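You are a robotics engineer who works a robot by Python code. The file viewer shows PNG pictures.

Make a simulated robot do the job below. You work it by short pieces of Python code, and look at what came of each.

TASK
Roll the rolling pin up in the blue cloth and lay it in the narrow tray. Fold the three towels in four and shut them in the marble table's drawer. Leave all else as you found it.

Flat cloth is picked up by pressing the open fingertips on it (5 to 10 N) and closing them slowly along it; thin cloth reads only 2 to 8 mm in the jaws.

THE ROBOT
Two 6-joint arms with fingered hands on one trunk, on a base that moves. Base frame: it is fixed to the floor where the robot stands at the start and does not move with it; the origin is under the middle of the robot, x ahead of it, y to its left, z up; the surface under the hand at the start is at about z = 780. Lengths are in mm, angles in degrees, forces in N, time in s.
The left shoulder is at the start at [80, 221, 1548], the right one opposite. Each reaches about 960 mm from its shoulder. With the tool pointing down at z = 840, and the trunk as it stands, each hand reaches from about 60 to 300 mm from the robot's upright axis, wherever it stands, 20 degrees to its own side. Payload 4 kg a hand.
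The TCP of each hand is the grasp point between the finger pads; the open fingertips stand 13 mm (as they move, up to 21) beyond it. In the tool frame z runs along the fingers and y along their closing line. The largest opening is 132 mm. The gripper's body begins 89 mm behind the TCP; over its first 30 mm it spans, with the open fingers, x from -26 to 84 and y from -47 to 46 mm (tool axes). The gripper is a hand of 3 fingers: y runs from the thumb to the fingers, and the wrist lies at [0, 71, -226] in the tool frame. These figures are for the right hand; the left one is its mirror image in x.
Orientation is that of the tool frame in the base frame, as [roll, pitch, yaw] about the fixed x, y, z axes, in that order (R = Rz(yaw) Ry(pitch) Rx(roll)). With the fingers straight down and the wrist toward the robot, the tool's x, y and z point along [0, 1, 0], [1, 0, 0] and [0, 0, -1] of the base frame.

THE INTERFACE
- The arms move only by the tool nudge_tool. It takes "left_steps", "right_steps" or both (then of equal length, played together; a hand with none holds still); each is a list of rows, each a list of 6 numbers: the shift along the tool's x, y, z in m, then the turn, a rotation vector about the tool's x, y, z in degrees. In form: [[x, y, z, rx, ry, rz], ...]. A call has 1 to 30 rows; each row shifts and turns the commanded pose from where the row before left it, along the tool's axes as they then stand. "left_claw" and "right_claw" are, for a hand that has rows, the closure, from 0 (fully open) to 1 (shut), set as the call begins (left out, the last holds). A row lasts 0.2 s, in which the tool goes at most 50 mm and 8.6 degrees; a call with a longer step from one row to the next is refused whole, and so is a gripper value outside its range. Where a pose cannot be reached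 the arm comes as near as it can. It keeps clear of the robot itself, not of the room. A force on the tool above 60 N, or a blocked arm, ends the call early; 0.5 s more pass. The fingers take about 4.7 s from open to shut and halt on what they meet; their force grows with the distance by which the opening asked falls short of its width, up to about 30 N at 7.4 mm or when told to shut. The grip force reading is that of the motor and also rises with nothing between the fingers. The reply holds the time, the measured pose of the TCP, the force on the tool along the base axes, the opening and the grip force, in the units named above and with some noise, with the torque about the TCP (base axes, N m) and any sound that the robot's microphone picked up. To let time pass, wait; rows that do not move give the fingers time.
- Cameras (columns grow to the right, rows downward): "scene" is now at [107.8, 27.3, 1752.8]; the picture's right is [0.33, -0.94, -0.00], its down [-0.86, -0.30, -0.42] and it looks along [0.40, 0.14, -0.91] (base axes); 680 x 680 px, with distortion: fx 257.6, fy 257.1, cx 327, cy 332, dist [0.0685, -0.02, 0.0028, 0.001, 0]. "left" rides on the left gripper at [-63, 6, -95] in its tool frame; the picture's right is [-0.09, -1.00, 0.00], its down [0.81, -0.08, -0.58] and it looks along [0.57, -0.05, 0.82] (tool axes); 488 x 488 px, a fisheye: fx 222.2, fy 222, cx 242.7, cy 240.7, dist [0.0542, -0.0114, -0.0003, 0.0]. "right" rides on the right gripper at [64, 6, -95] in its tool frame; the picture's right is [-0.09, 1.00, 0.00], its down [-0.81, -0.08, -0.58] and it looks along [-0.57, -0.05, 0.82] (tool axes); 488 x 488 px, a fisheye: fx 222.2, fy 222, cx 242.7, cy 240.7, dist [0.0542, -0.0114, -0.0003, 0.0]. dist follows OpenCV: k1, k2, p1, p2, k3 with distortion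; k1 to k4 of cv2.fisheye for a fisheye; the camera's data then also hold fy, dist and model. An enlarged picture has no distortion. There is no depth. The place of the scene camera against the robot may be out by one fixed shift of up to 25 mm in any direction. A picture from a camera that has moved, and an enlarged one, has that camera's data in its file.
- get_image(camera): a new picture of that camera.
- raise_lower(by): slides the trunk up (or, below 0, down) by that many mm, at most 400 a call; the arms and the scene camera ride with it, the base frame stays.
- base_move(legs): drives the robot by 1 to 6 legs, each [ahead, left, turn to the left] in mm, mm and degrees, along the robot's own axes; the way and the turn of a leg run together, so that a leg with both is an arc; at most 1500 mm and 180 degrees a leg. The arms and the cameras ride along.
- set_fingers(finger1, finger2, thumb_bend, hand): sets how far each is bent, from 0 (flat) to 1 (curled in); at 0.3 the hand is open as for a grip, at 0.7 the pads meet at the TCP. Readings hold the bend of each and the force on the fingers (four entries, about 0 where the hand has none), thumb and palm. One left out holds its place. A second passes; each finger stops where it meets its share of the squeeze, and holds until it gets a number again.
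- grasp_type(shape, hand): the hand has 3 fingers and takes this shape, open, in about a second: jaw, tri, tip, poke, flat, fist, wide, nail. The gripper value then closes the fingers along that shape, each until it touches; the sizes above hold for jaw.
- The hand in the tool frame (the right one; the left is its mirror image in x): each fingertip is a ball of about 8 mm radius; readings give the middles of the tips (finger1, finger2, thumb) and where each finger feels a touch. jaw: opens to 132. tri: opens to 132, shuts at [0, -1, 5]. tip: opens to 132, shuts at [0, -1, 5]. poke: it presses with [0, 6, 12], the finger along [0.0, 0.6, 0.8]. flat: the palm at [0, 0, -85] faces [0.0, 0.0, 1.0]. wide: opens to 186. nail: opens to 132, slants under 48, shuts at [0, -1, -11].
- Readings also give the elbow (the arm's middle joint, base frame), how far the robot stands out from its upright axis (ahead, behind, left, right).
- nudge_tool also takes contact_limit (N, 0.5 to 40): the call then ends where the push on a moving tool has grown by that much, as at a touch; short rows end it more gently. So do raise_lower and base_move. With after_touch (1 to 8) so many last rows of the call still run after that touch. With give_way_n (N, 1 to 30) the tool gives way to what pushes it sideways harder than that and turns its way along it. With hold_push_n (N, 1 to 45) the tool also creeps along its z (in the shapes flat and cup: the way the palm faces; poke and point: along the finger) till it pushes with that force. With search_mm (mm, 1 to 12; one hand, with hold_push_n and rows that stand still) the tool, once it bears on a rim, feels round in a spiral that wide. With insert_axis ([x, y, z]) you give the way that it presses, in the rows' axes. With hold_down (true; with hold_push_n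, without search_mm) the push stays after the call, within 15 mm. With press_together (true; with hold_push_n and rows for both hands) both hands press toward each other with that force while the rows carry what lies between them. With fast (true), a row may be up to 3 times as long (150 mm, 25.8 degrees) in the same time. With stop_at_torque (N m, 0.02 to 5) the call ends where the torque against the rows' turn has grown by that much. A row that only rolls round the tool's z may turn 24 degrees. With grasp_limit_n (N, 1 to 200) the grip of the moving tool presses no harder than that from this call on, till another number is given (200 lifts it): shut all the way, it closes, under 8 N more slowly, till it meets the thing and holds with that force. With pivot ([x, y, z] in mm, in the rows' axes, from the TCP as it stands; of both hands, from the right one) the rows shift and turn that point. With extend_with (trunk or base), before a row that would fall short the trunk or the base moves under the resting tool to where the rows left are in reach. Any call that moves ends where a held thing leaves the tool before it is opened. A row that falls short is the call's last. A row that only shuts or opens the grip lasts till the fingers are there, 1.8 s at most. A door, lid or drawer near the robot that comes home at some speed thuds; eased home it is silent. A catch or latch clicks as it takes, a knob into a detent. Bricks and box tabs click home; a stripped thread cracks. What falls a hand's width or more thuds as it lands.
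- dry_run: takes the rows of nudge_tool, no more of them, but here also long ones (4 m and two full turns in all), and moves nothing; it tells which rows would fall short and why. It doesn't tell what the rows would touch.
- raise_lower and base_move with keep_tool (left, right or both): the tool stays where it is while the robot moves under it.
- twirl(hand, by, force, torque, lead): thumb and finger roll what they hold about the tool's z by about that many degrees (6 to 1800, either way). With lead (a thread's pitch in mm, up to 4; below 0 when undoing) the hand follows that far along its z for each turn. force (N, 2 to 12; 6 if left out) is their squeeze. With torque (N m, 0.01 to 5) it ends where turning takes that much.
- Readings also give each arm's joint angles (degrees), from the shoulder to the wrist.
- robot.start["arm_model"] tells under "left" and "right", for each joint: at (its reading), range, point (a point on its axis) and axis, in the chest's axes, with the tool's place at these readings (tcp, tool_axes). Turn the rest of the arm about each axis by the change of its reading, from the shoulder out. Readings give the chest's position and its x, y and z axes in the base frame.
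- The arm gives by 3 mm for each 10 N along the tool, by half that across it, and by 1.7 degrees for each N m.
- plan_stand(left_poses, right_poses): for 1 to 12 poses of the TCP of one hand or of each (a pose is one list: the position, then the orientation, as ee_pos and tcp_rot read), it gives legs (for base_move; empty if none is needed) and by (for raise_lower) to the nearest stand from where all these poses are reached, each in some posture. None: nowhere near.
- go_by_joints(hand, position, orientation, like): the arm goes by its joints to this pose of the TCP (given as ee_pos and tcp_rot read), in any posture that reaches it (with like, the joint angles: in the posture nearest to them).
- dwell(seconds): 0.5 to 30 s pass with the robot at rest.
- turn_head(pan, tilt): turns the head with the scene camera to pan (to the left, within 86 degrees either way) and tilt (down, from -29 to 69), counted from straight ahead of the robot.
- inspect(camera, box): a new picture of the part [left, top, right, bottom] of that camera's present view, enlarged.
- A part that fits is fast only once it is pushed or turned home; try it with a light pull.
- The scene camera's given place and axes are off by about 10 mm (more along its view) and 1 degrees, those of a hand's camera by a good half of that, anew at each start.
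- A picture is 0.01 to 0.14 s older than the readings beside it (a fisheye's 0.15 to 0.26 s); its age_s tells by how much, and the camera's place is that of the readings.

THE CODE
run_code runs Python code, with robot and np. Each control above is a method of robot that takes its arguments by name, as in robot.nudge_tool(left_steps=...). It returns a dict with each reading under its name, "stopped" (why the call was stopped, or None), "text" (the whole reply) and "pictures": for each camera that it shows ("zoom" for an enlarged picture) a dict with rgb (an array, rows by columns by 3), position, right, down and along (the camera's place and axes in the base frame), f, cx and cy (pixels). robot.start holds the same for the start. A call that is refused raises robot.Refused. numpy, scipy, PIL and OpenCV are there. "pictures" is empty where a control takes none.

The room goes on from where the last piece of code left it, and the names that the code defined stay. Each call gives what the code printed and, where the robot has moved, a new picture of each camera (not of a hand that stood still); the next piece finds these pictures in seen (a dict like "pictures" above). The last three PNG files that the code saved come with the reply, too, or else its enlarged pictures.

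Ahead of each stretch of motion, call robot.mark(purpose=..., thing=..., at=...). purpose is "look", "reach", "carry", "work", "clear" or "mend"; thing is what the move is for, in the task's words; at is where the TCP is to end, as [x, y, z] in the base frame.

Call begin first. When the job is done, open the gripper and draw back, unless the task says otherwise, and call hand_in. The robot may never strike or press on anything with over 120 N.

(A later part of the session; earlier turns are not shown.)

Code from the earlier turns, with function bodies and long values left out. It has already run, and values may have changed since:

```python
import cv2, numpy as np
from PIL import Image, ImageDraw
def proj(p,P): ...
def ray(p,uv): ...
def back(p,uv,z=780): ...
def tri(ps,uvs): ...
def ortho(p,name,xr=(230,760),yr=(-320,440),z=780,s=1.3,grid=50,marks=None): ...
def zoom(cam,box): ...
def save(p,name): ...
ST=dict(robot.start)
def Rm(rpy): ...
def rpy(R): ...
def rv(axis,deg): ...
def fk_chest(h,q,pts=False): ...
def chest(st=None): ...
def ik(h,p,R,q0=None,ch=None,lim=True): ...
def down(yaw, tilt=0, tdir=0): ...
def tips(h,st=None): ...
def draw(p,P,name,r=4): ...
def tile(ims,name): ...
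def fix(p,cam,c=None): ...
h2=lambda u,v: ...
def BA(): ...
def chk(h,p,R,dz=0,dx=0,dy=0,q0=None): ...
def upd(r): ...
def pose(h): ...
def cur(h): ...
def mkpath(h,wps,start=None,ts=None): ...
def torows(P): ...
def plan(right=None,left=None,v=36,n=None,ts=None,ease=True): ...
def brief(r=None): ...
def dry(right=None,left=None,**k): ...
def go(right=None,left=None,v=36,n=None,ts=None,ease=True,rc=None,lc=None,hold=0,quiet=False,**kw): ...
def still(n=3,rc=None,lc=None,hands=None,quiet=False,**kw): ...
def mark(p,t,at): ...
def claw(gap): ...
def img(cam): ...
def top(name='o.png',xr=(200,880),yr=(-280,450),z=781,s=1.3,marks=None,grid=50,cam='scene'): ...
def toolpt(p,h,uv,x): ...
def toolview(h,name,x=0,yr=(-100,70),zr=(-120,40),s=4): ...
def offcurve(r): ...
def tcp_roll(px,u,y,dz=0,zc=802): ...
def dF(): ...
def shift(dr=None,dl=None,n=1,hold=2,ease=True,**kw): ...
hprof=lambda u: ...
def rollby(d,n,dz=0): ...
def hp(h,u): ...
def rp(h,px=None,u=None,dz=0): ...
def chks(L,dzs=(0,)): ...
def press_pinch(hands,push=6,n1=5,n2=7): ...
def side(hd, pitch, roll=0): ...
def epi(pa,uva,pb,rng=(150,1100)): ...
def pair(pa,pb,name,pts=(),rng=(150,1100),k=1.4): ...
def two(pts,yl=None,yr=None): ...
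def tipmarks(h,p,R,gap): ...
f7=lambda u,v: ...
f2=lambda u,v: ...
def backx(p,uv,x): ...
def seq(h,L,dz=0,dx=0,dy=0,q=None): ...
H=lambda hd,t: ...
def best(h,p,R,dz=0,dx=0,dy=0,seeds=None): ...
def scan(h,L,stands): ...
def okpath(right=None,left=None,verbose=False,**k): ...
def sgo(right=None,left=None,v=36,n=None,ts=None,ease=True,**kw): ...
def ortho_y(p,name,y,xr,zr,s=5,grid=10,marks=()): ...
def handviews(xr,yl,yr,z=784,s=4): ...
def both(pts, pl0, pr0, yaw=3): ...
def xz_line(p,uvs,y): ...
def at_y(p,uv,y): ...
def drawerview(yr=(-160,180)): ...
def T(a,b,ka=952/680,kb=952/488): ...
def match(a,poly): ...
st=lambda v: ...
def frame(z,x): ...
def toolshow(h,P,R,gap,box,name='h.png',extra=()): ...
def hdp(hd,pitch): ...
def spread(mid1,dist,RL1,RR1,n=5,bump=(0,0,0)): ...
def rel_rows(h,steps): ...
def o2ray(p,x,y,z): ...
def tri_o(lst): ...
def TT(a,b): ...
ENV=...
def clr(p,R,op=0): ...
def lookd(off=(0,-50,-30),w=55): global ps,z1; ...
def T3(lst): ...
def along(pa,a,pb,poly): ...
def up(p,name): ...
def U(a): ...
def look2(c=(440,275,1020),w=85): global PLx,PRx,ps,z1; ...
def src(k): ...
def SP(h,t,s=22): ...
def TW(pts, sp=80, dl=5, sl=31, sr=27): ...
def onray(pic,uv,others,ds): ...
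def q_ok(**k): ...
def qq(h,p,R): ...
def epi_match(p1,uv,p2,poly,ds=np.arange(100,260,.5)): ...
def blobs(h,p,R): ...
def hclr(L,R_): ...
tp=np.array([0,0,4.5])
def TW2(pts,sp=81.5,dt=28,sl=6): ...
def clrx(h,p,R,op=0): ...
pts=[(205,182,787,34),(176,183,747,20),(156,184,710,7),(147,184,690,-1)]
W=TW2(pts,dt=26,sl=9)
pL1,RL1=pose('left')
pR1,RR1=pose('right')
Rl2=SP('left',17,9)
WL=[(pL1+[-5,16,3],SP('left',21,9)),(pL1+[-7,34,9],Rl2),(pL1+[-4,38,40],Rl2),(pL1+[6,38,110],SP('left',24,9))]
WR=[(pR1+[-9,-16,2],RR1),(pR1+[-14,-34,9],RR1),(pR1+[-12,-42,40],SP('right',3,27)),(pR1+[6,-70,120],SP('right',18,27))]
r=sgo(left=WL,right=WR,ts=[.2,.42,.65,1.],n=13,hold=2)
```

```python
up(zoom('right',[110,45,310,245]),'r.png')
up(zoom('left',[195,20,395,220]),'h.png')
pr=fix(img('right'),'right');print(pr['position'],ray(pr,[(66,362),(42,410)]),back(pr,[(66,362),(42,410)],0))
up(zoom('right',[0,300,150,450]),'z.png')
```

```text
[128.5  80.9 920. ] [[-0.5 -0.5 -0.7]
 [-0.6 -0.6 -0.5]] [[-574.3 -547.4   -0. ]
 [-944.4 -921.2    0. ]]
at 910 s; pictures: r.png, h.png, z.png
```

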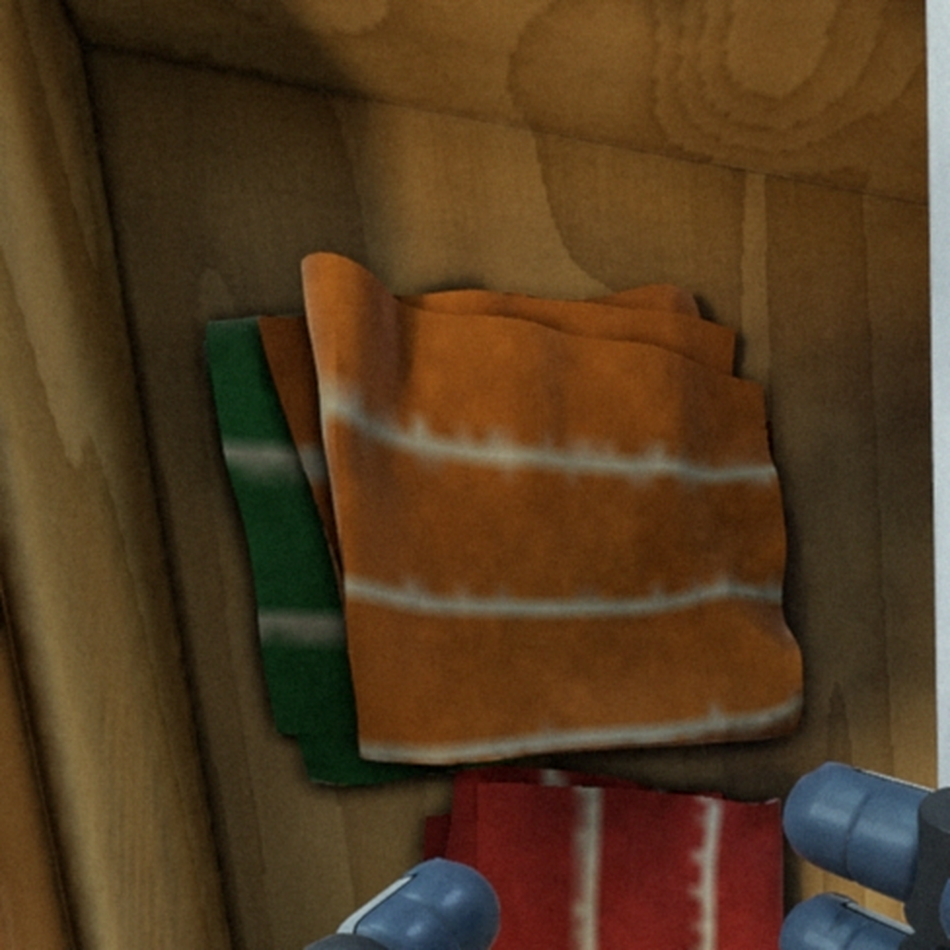

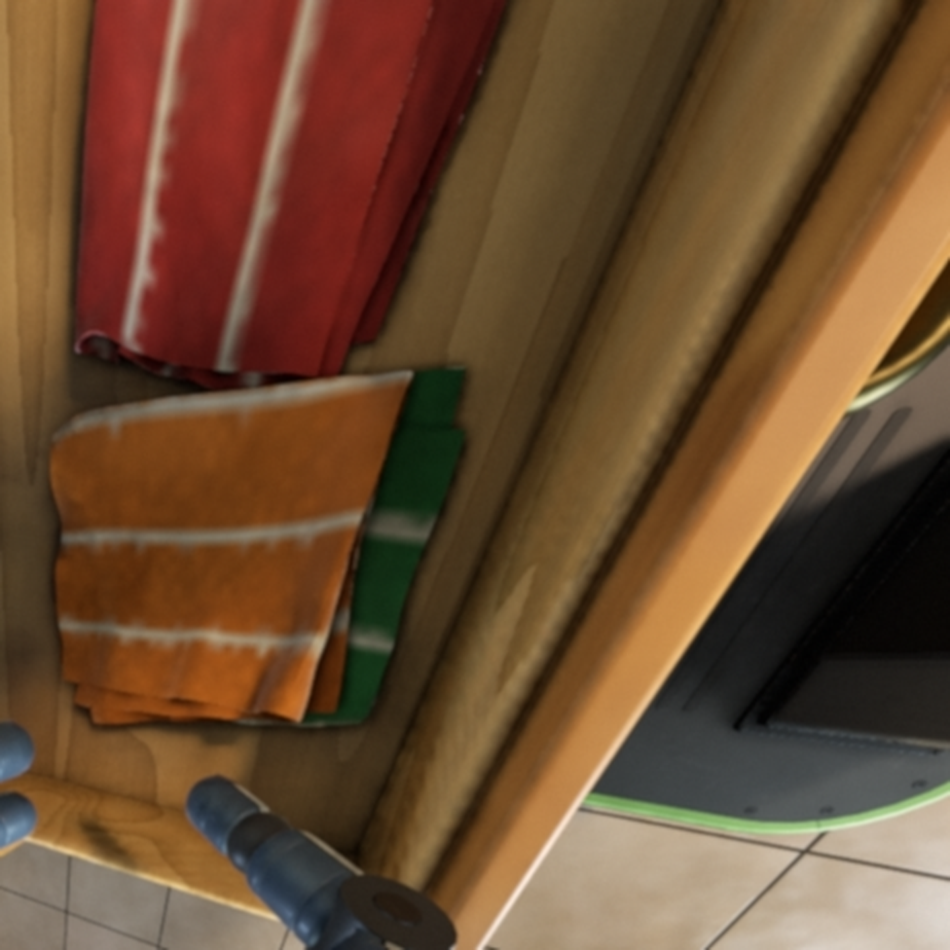

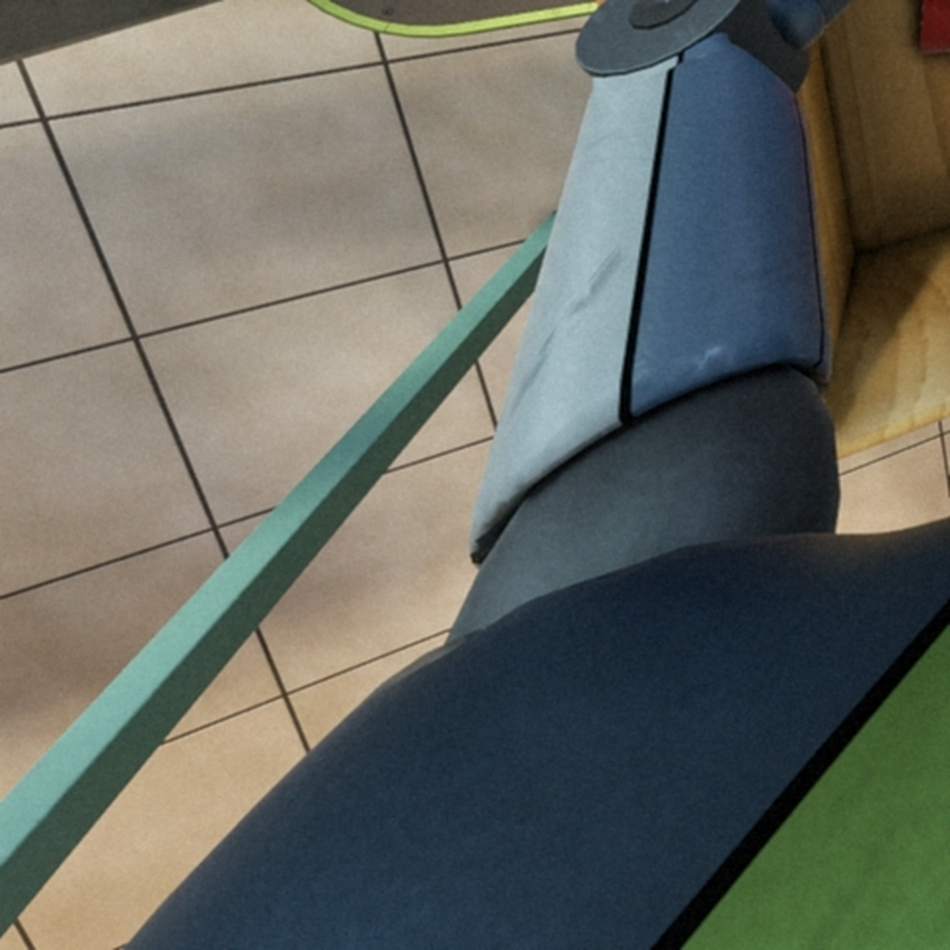

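```python
ZRa=fix(zoom('right',[140,55,210,125]),'right');up(ZRa,'r.png')
ZLa=fix(zoom('left',[300,130,380,210]),'left');up(ZLa,'h.png')
ps=fix(img('scene'),'scene');u=proj(ps,[(70,130,680)])[0];w=45
z1=fix(zoom('scene',[int(u[0]-w),int(u[1]-w),int(u[0]+w),int(u[1]+w)]),'scene')
I=Image.fromarray(z1['rgb']).resize((950,950),Image.LANCZOS);D=ImageDraw.Draw(I)
for X in ((-3,82,688),(-3,30,688),(-3,134,688)):
    v=proj(z1,[X])[0]*950/z1['rgb'].shape[1];D.ellipse([v[0]-4,v[1]-4,v[0]+4,v[1]+4],outline=(255,0,255),width=2)
I.save('z.png')
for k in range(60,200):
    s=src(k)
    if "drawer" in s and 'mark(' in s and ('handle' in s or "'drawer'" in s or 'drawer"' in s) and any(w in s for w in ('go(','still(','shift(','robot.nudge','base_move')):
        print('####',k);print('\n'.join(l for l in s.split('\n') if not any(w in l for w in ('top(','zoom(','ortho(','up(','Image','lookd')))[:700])
```

```text
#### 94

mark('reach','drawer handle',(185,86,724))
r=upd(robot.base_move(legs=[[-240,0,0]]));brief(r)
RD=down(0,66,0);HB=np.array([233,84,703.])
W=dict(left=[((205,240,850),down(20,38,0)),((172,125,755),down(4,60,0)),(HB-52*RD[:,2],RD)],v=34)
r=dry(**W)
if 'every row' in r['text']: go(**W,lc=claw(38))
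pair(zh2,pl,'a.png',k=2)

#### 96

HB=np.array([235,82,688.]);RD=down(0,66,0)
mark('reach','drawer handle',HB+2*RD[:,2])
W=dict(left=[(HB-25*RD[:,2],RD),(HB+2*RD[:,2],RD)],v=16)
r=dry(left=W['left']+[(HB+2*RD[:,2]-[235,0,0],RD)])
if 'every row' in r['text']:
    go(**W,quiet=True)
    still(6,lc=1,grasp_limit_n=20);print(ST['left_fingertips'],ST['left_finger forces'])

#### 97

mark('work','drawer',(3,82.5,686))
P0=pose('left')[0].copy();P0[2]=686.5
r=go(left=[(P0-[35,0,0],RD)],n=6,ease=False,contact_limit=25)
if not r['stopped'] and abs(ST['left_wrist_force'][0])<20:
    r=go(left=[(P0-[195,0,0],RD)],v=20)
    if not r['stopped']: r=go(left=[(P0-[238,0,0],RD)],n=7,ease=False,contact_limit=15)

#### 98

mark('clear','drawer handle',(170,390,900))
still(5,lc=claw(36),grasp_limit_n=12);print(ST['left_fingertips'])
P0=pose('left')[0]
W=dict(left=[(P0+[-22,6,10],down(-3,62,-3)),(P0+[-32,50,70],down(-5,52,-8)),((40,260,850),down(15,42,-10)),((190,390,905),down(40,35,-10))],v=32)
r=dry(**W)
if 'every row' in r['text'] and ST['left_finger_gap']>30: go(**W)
at 910 s; pictures: r.png, h.png, z.png
```

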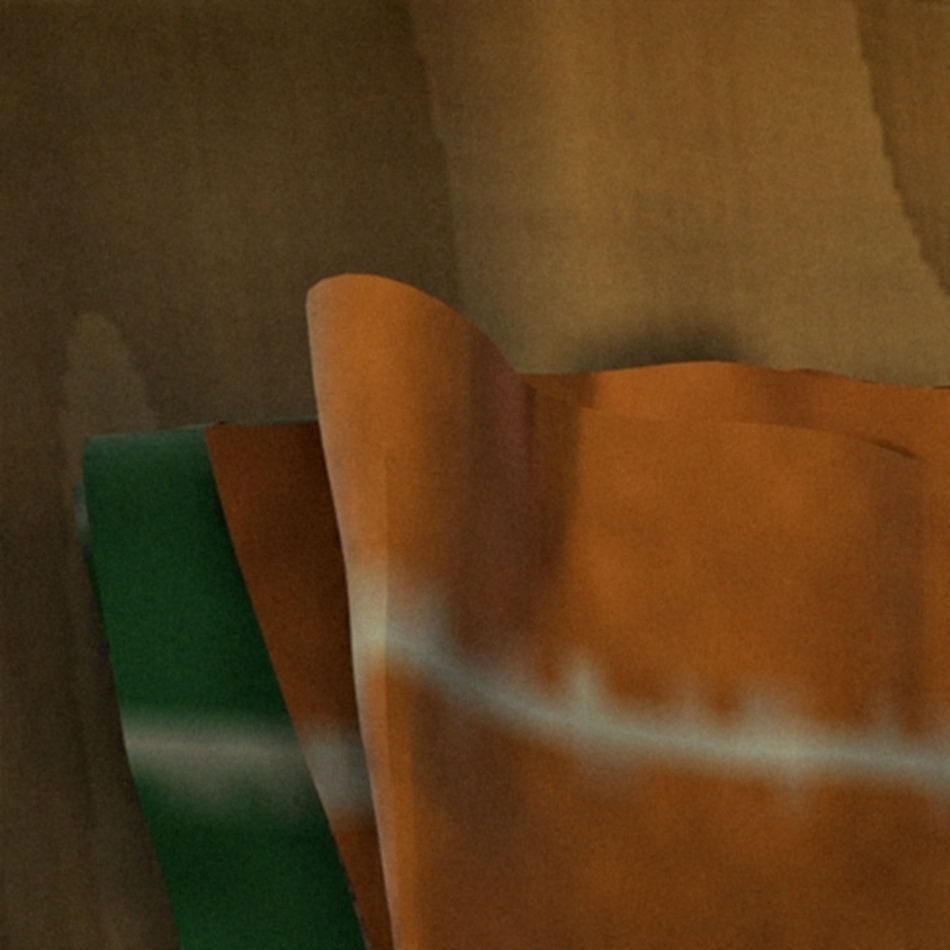

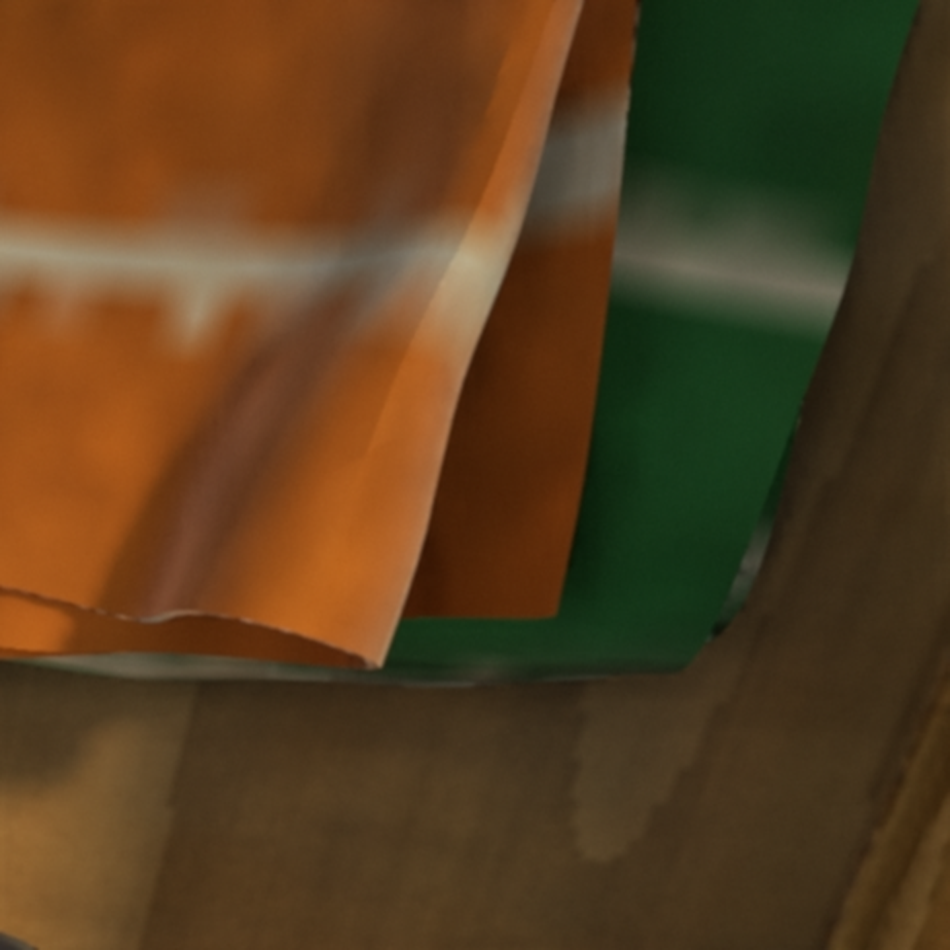

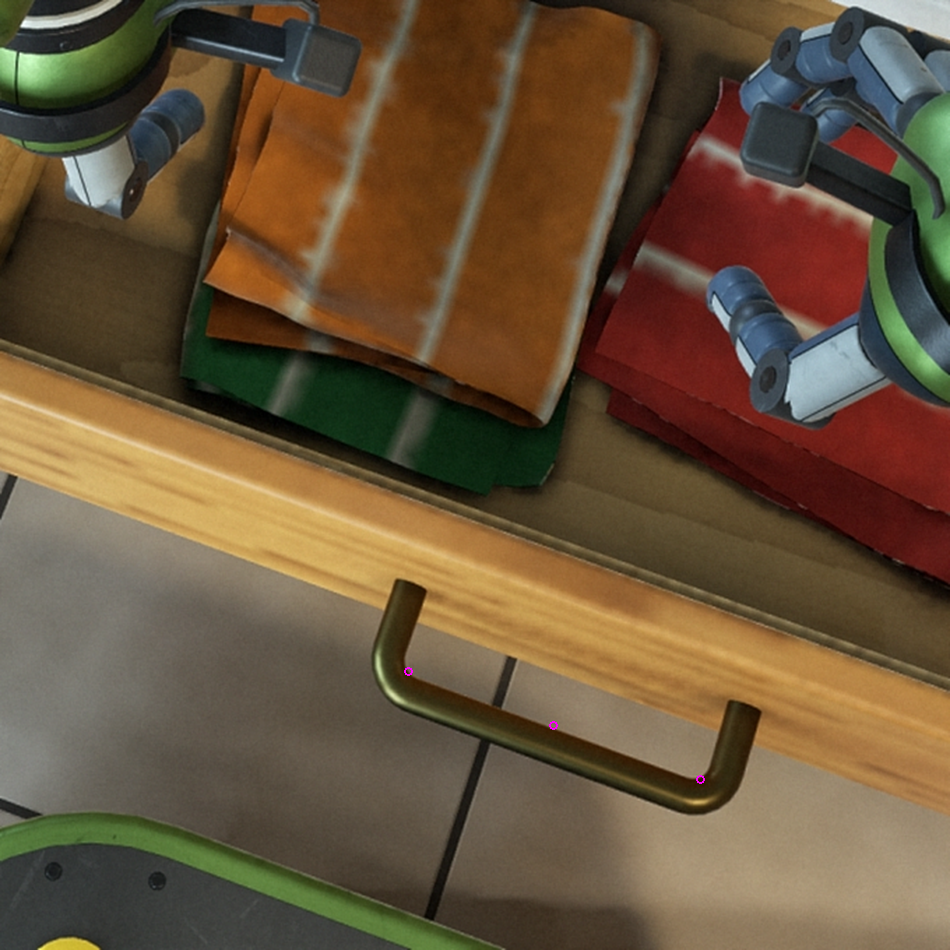

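```python
print('top corner',T3([(ZLa,(378,666)),(ZRa,(312,290)),(z1,(205,283))]))
print('ridge',T3([(ZLa,(175,613)),(ZRa,(520,378)),(z1,(229,231))]))
print('low corner',T3([(ZLa,(556,617)),(ZRa,(205,428)),(z1,(208,337))]))
print('green corner',T3([(ZLa,(688,668)),(ZRa,(85,440)),(z1,(183,375))]))
print('s2 crease',T3([(ZLa,(450,255)),(ZRa,(385,635)),(z1,(305,305))]))
```

```text
top corner (array([104.7, 249.4, 684.6]), [0.8, 2.0, 1.7])
ridge (array([127.2, 248.4, 676.9]), [2.3, 2.2, 0.6])
low corner (array([ 89.1, 243.3, 669.8]), [1.2, 1.1, 1.4])
green corner (array([ 74.1, 247.3, 660.5]), [1.0, 0.4, 0.7])
s2 crease (array([108.7, 212.3, 683.9]), [0.6, 1.0, 1.2])
at 910 s; pictures: none, as the robot has not moved
```

```python
RD=down(0,66,0);HB=np.array([-3,82,688.])
mark('reach','drawer handle',[float(v) for v in (HB+2*RD[:,2]).round()])
WL=[((60,225,840),down(0,40,0)),((-25,150,810),down(0,54,0)),((-52,95,738),down(0,64,0)),(HB-36*RD[:,2],RD)]
WR=[((170,-10,860),SP('right',30,20)),((195,-100,905),SP('right',42,12)),((215,-160,935),SP('right',50,5)),((222,-175,942),SP('right',52,4))]
print(q_ok(left=WL+[(HB+2*RD[:,2],RD),(HB+2*RD[:,2]+[240,0,0],RD)]),q_ok(right=WR))
r=sgo(left=WL,right=WR,lc=claw(38),rc=claw(80),v=32,hold=1)
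if r:
    pl=fix(img('left'),'left');I=Image.fromarray(pl['rgb']).resize((950,950),Image.LANCZOS);D=ImageDraw.Draw(I)
    for X in ((-3,82,688),(-3,40,688),(-3,124,688)):
        v=proj(pl,[X])[0]*950/pl['rgb'].shape[1];D.ellipse([v[0]-4,v[1]-4,v[0]+4,v[1]+4],outline=(255,0,255),width=2)
    I.save('h.png')
```

```text
False True
R [220.8, -175.8, 941.7] [128.0, -2.5, 93.1] F [0.2, -1.5, 3.1] gap 79.1 ff 0.1 q [16, -13, 120, 6, -97, -17]
L [-37.0, 81.8, 702.4] [114.3, 0.0, 90.0] F [1.9, -0.3, 3.1] gap 38.8 ff 0.1 q [-94, -10, 69, -29, -64, 108]
t 913.5 base [-278.9, 107.0, -0.1] chest z 1443.9 ["left joints allow a turn about the tool's z of: [80.0, -40.0]", "right joints allow a turn about the tool's z of: [150.0, -140.0]"]
at 914 s; pictures: scene, right, left, h.png
```

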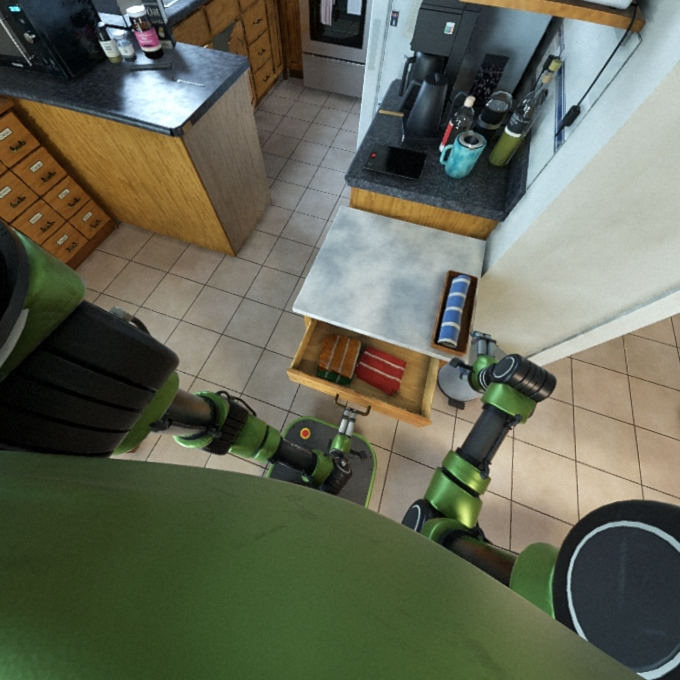

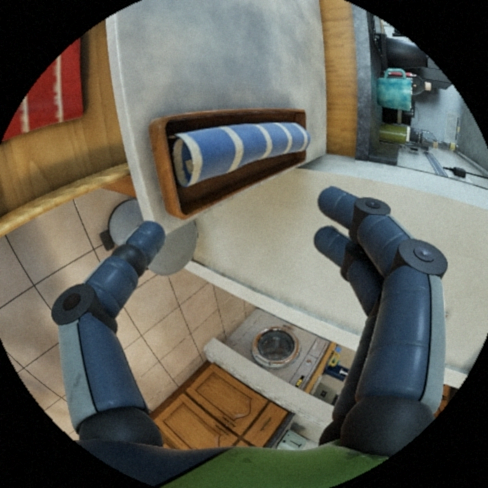

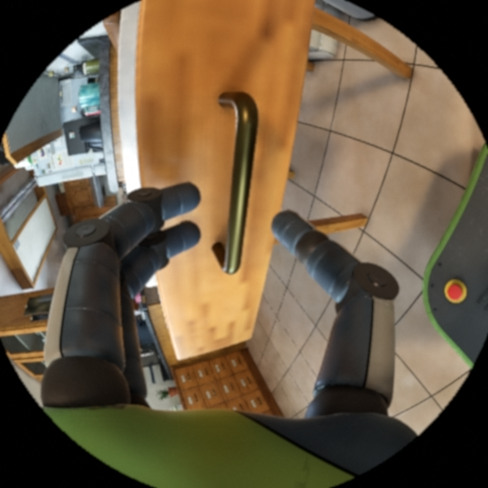

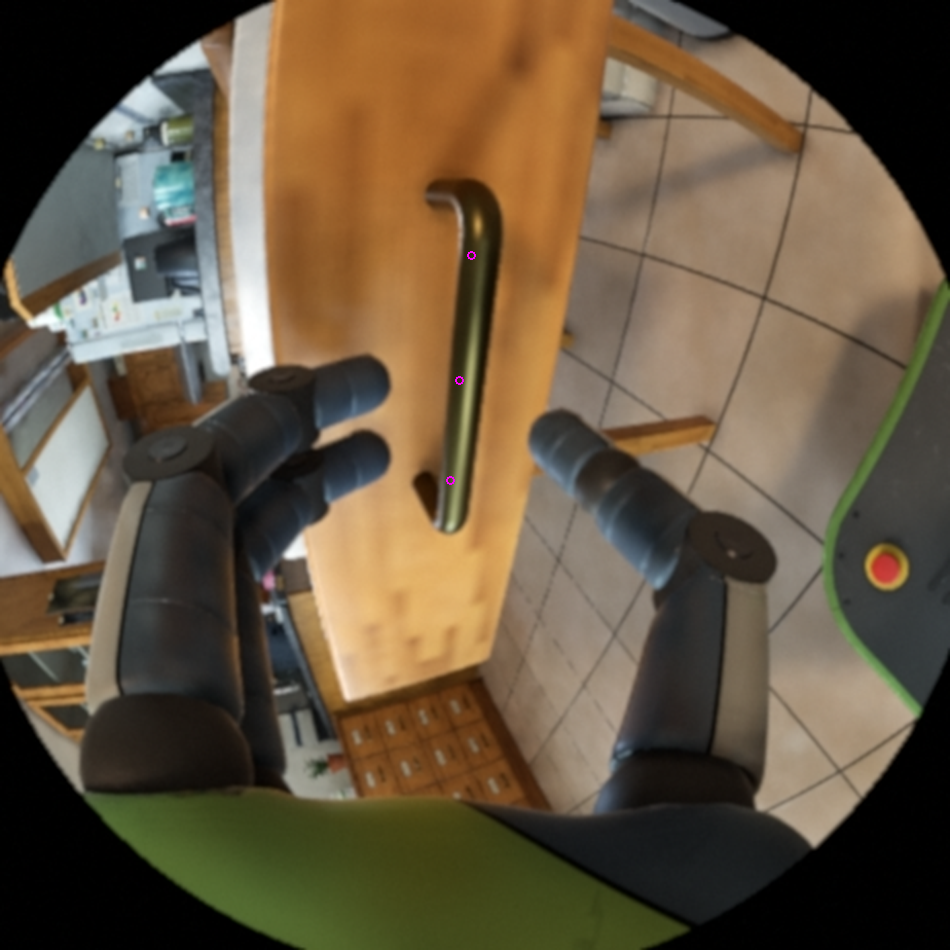

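```python
G=HB+2*RD[:,2]+[-1,0,-1]
if okpath(left=[(G,RD),(G+[242,0,0],RD)]):
    r=sgo(left=[(G,RD)],v=14,quiet=True)
    r=still(6,lc=1,grasp_limit_n=20);print(ST['left_fingertips'],ST['left_finger forces'])
    mark('work','drawer',[237,82,686])
    P0=pose('left')[0].copy()
    r=go(left=[(P0+[205,0,0],RD)],v=18)
    if not r['stopped'] and abs(ST['left_wrist_force'][0])<15:
        r=shift(dl=(44,0,0),n=15,hold=0,ease=False,contact_limit=9);brief(r);print(r['text'][:400])
    up(img('left'),'h.png')
```

```text
R [222.0, -174.9, 941.2] [128.0, -2.5, 93.1] F [0.0, -1.7, 3.2] gap 79.1 ff 0.0 q [15, -13, 120, 6, -97, -17]
L [-0.1, 82.8, 684.6] [113.8, -0.2, 90.1] F [3.0, 0.9, 1.0] gap 0.0 ff 20.4 q [-86, -8, 63, -32, -58, 104]
t 917.9 base [-278.9, 107.0, -0.1] chest z 1443.8 ["left joints allow a turn about the tool's z of: [70.0, -40.0]"]
[[-11.9, 1.9, 3.0], [11.9, 2.3, 2.5], [0.2, -3.9, 2.2]] [0.0, 0.1, 0.0, 0.1, 17.4, 0.0]
R [221.7, -175.0, 941.3] [128.0, -2.5, 93.0] F [0.3, -1.8, 3.3] gap 79.1 ff 0.1 q [15, -13, 120, 6, -97, -17]
L [202.9, 82.0, 685.4] [113.8, -0.3, 90.0] F [-2.2, -0.9, 2.4] gap 0.0 ff 20.3 q [-48, 6, 48, -31, -40, 70]
t 921.2 base [-278.9, 107.0, -0.1] chest z 1443.8 ["left joints allow a turn about the tool's z of: [40.0, -50.0]"]
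R [221.8, -174.9, 941.3] [128.0, -2.5, 93.1] F [0.4, -2.0, 3.1] gap 79.1 ff 0.0 q [15, -13, 120, 6, -97, -17]
L [247.4, 81.9, 685.3] [113.8, -0.3, 90.1] F [-2.1, 0.0, 2.9] gap 0.0 ff 19.8 q [-43, 13, 38, -32, -36, 67]
t 924.7 base [-278.9, 107.0, -0.1] chest z 1443.9 ["left joints allow a turn about the tool's z of: [30.0, -40.0]"]
t: 924.7
left_ee_pos: [247.4, 81.9, 685.3]
left_tcp_rot: [113.8, -0.3, 90.1]
left_wrist_force: [-2.1, 0.0, 2.9]
left_torque: [0.07, 0.51, 0.08]
left_finger_gap: 0.0
left_finger_force: 19.8
left_shape: jaw
left_bend: [0.73, 0.73, 0.74]
left_finger forces: [0.1, 0.0, 0.0, 0.0, 1.8, 0.1]
left_fingertips: [[-12.2, 1.8, 2.6], [12.0, 0.8, 3.1], [0.1, -3.2, 1.5]]
left_touch: [-, -, [0.0, -9.5, -20.2]]
le
at 925 s; pictures: scene, left, h.png
```

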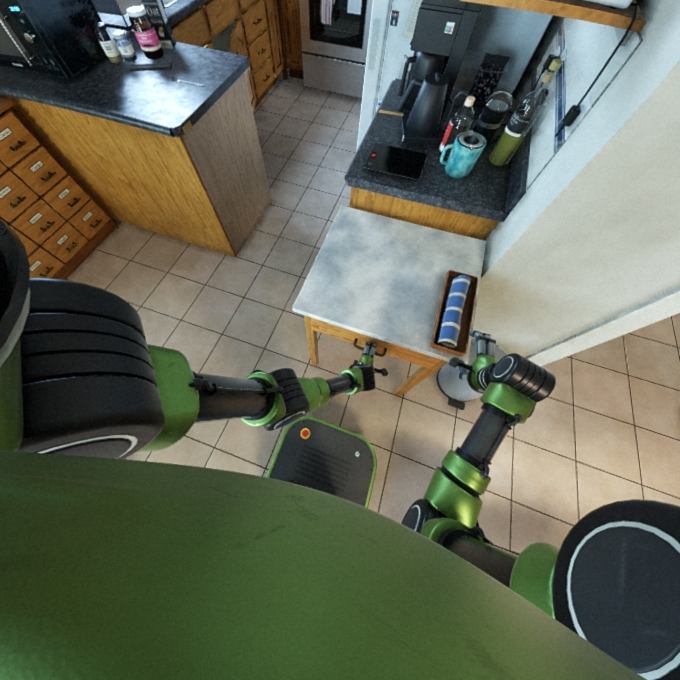

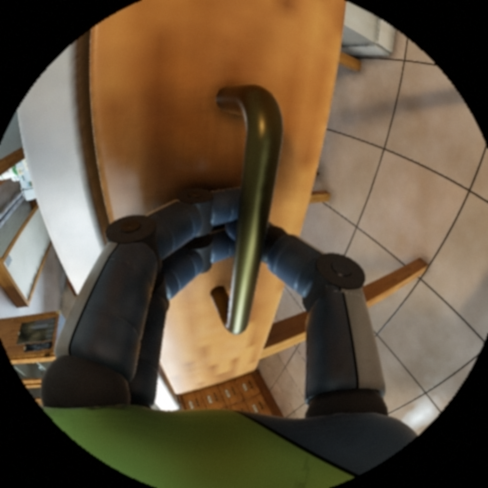

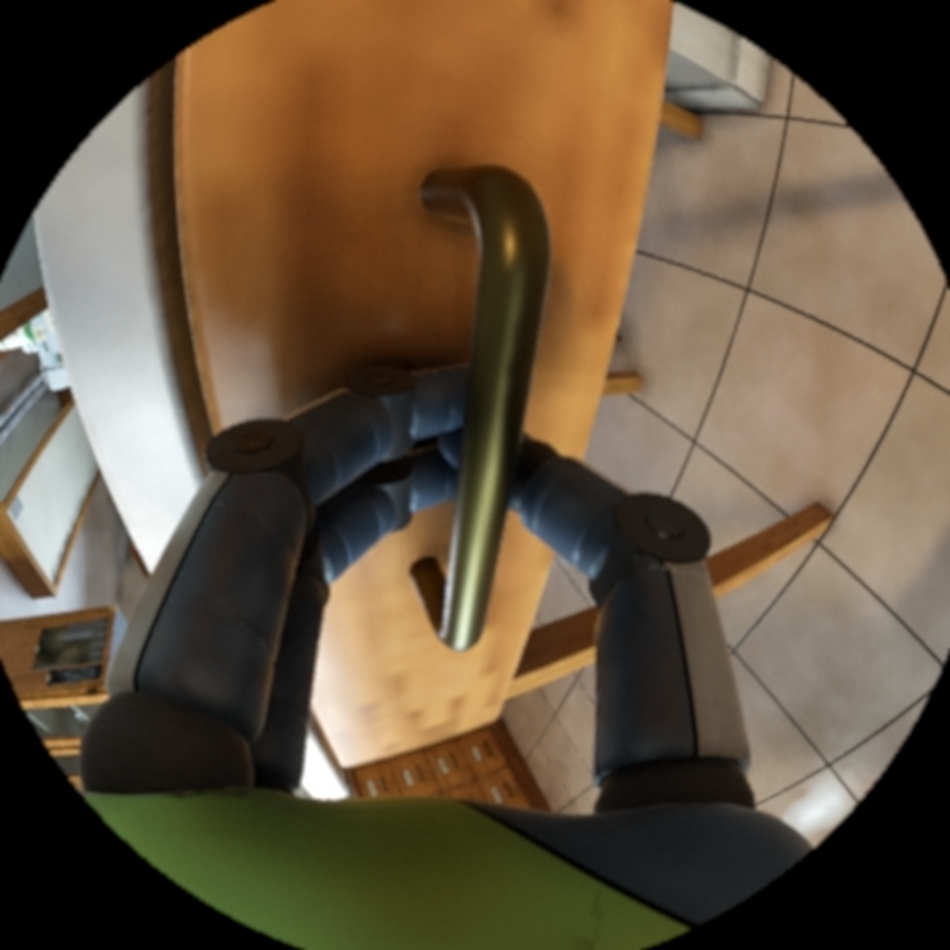

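```python
r=shift(dl=(22,0,0),n=14,hold=0,ease=False,contact_limit=9);brief(r);print(r['stopped'],[l for l in r['text'].split('\n') if 'sound' in l or 'touch' in l or 'forces' in l])
up(img('left'),'h.png')
```

```text
STOPPED stopped in row 10 (left hand): the force on the tool changed by as much as was asked; the commanded pose now lies on the row's line, as far along as the tool got
STOPPED stopped in row 10 (left hand): the force on the tool changed by as much as was asked; the commanded pose now lies on the row's line, as far along as the tool got
R [222.2, -174.9, 941.1] [128.0, -2.5, 93.0] F [0.5, -1.6, 3.0] gap 79.1 ff 0.0 q [15, -13, 120, 6, -97, -17]
L [256.8, 81.7, 684.7] [114.0, -0.3, 90.0] F [-3.8, 0.4, 2.3] gap 0.0 ff 20.6 q [-42, 14, 36, -32, -34, 66]
t 927.3 base [-278.8, 107.0, -0.1] chest z 1443.8 ["left joints allow a turn about the tool's z of: [20.0, -40.0]", "stopped in row 10 (left hand): the force on the tool changed by as much as was asked; the commanded pose now lies on the row's line, as far along as the tool got"]
stopped in row 10 (left hand): the force on the tool changed by as much as was asked; the commanded pose now lies on the row's line, as far along as the tool got ['left_finger forces: [0.0, 0.0, 0.1, 0.0, 1.0, 0.0]', 'left_touch: [-, -, [-0.1, -9.2, -19.7]]', 'right_finger forces: [0.0, 0.1, 0.1, 0.0, 0.0, 0.0]']
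at 927 s; pictures: scene, left, h.png
```

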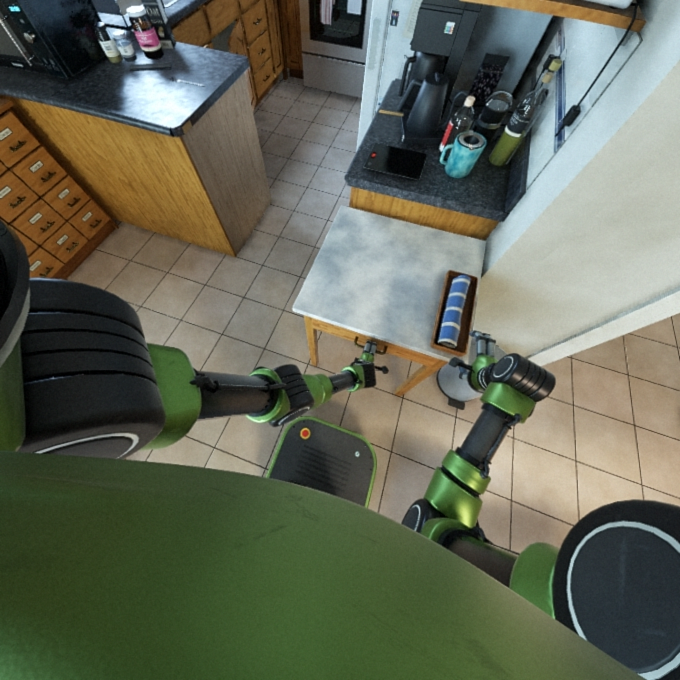

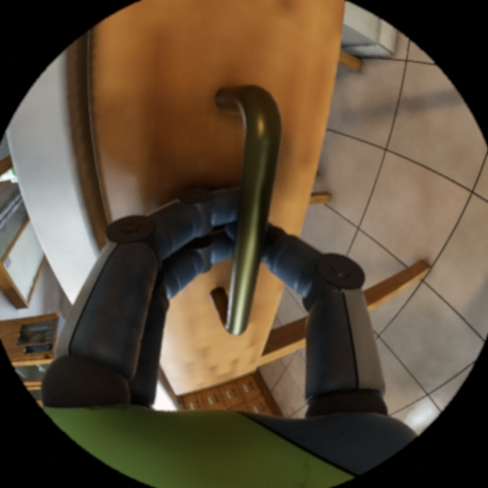

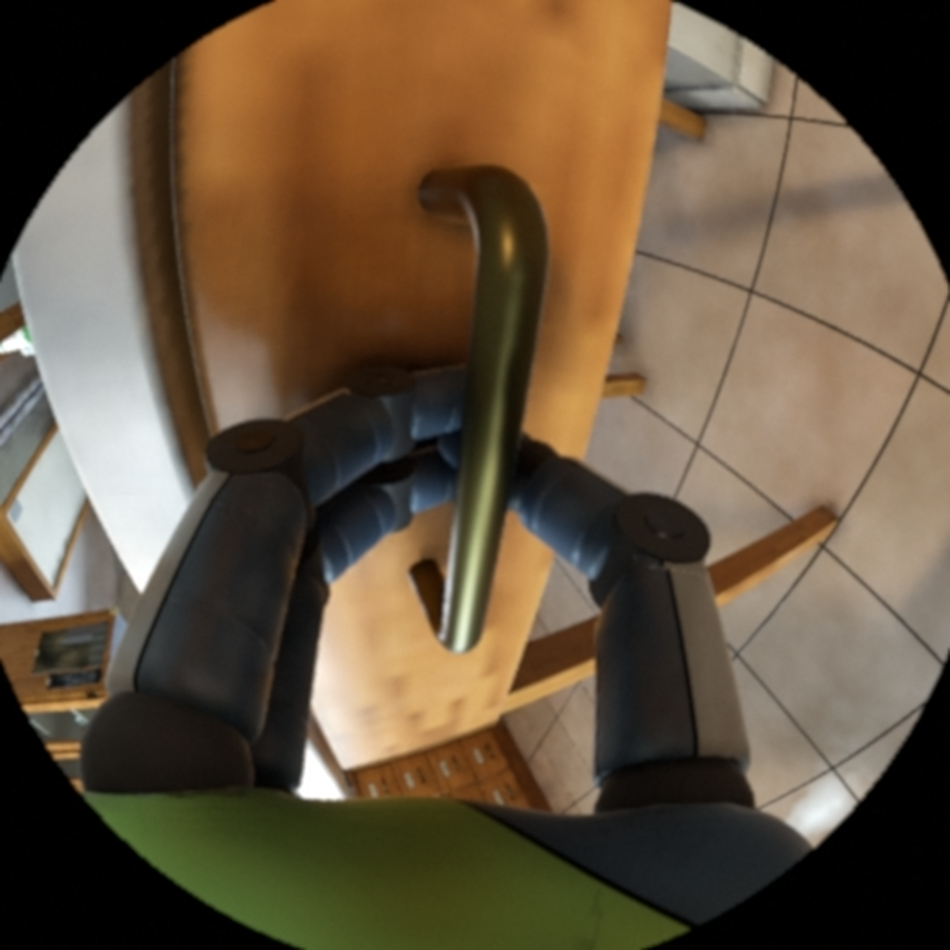

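```python
mark('clear','drawer handle',[140,270,880])
rows=rel_rows('left',[[-1,0,0]]+[[-1.6,0,.3]]*9+[[0,0,0]])
r=upd(robot.nudge_tool(left_steps=rows,left_claw=claw(40),grasp_limit_n=200));brief(r);print(ST['left_fingertips'],ST['left_finger forces'])
if ST['left_finger_gap']>30 and not r['stopped']:
    P0=pose('left')[0]
    r=sgo(left=[(P0-42*RD[:,2],RD),(P0+[-78,25,55],down(0,62,0)),((145,190,820),down(0,56,0)),((140,270,880),down(0,50,0))],v=26,hold=1)
    ps=fix(img('scene'),'scene');u=proj(ps,[(265,82,700)])[0];w=75
    z1=fix(zoom('scene',[int(u[0]-w),int(u[1]-w),int(u[0]+w),int(u[1]+w)]),'scene')
    I=Image.fromarray(z1['rgb']).resize((950,950),Image.LANCZOS);D=ImageDraw.Draw(I)
    for X in ((235,82,688),(235,30,688),(235,134,688)):
        v=proj(z1,[X])[0]*950/z1['rgb'].shape[1];D.ellipse([v[0]-3,v[1]-3,v[0]+3,v[1]+3],outline=(255,0,255),width=2)
    I.save('z.png');up(img('left'),'h.png');up(zoom('right',[130,60,330,260]),'r.png')
```

```text
R [221.6, -174.8, 941.4] [127.9, -2.5, 93.1] F [0.4, -1.8, 2.8] gap 79.1 ff 0.1 q [15, -13, 120, 6, -97, -17]
L [239.4, 82.6, 687.6] [113.9, -0.2, 90.1] F [-5.0, 2.0, 2.6] gap 43.4 ff 0.1 q [-44, 11, 42, -31, -37, 66]
t 931.4 base [-278.9, 107.0, -0.1] chest z 1443.9 ["left joints allow a turn about the tool's z of: [30.0, -40.0]"]
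[[-11.8, 32.8, 5.9], [11.8, 32.9, 6.6], [-0.4, -28.6, 4.0]] [2.8, 3.3, 0.0, 0.1, 0.0, 0.0]
R [221.5, -174.5, 941.5] [128.0, -2.5, 93.1] F [0.3, -1.9, 3.1] gap 79.1 ff 0.1 q [15, -13, 120, 6, -97, -17]
L [143.3, 270.4, 879.8] [130.0, 0.3, 89.5] F [1.1, 0.2, 2.0] gap 40.2 ff 0.1 q [-15, -25, 120, -2, -85, 14]
t 935.0 base [-278.9, 107.0, -0.1] chest z 1443.9 ["left joints allow a turn about the tool's z of: [190.0, -140.0]"]
at 935 s; pictures: scene, left, z.png, h.png, r.png
```

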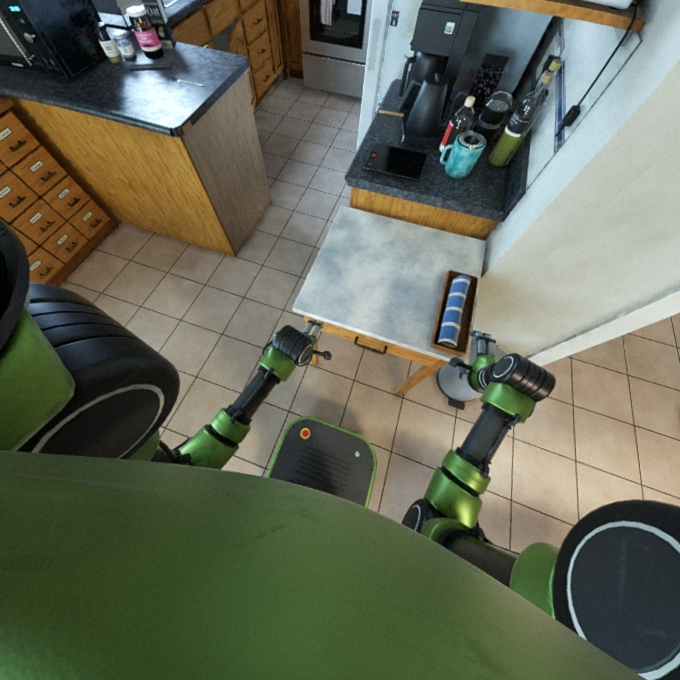

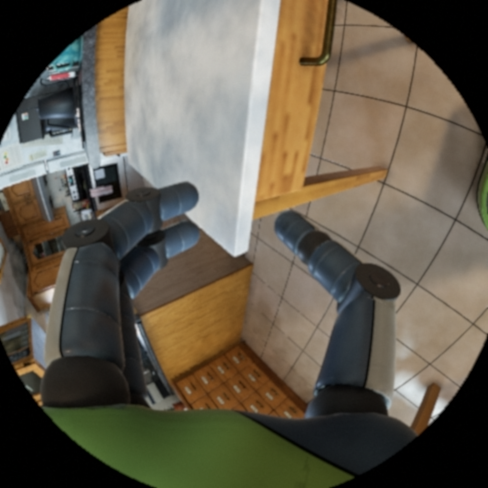

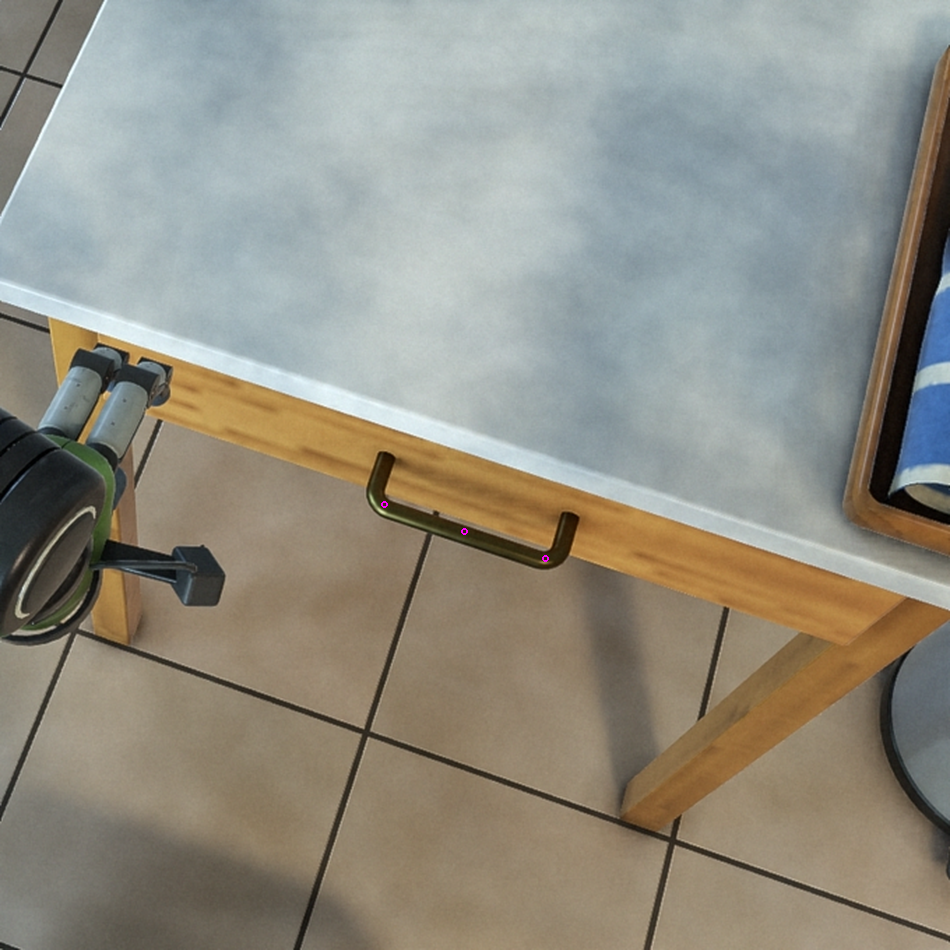

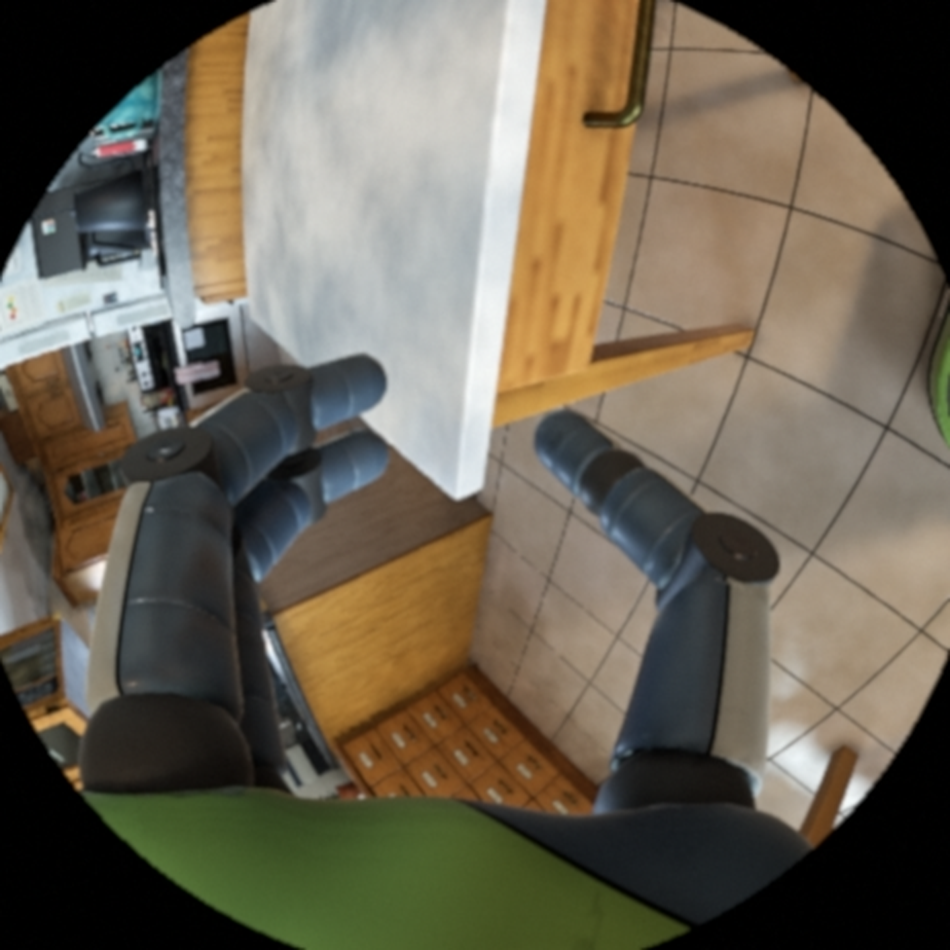

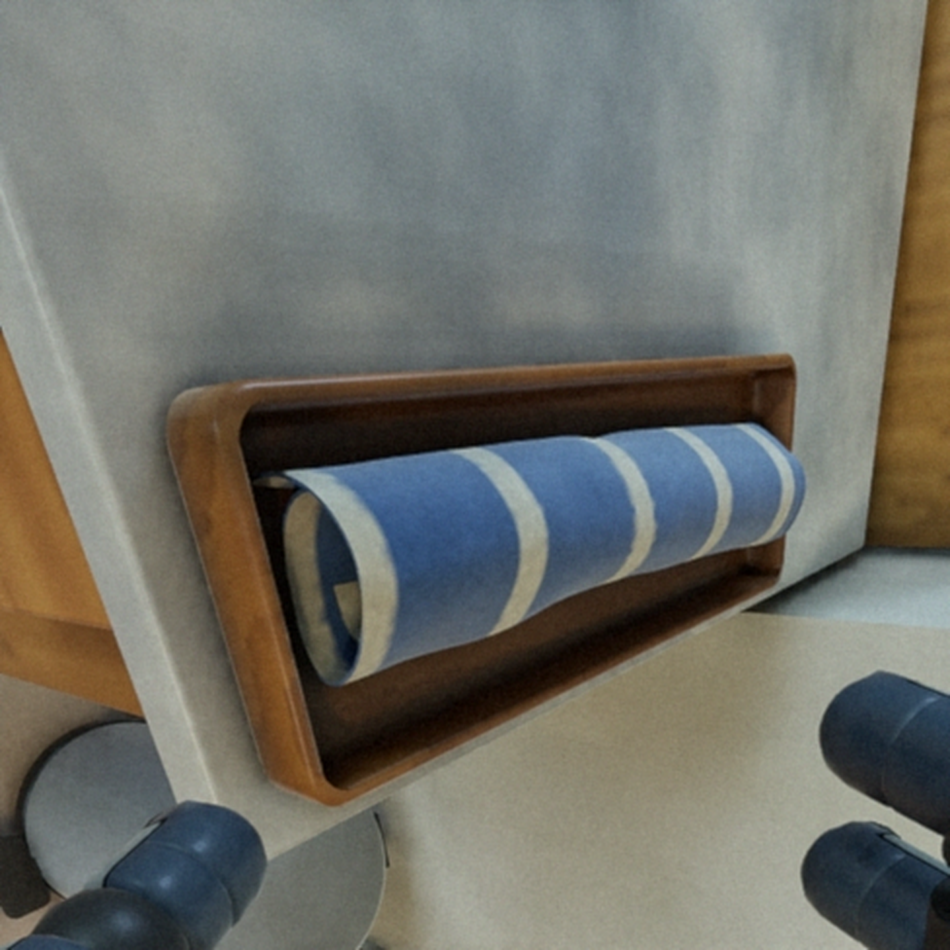

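```python
mark('clear','hands',[125,285,905])
r=sgo(left=[((125,285,905),down(0,54,0))],right=[((205,-178,975),SP('right',56,4))],lc=0.,rc=0.,n=8,hold=8)
ps=fix(img('scene'),'scene');u=proj(ps,[(430,100,780)])[0];w=120
up(zoom('scene',[int(u[0]-w),int(u[1]-w),int(u[0]+w),int(u[1]+w)]),'z.png')
```

```text
R [204.4, -178.3, 975.3] [124.1, -2.4, 93.3] F [0.9, -2.1, 3.1] gap 131.2 ff 0.1 q [18, -16, 127, 8, -97, -19]
L [125.0, 285.0, 904.6] [126.3, -0.1, 90.5] F [1.1, 0.2, 1.7] gap 130.5 ff 0.1 q [-14, -31, 126, -3, -82, 14]
t 938.2 base [-278.9, 107.0, -0.1] chest z 1443.9 ["left joints allow a turn about the tool's z of: [190.0, -90.0]", "right joints allow a turn about the tool's z of: [130.0, -140.0]"]
at 938 s; pictures: scene, right, left, z.png
```

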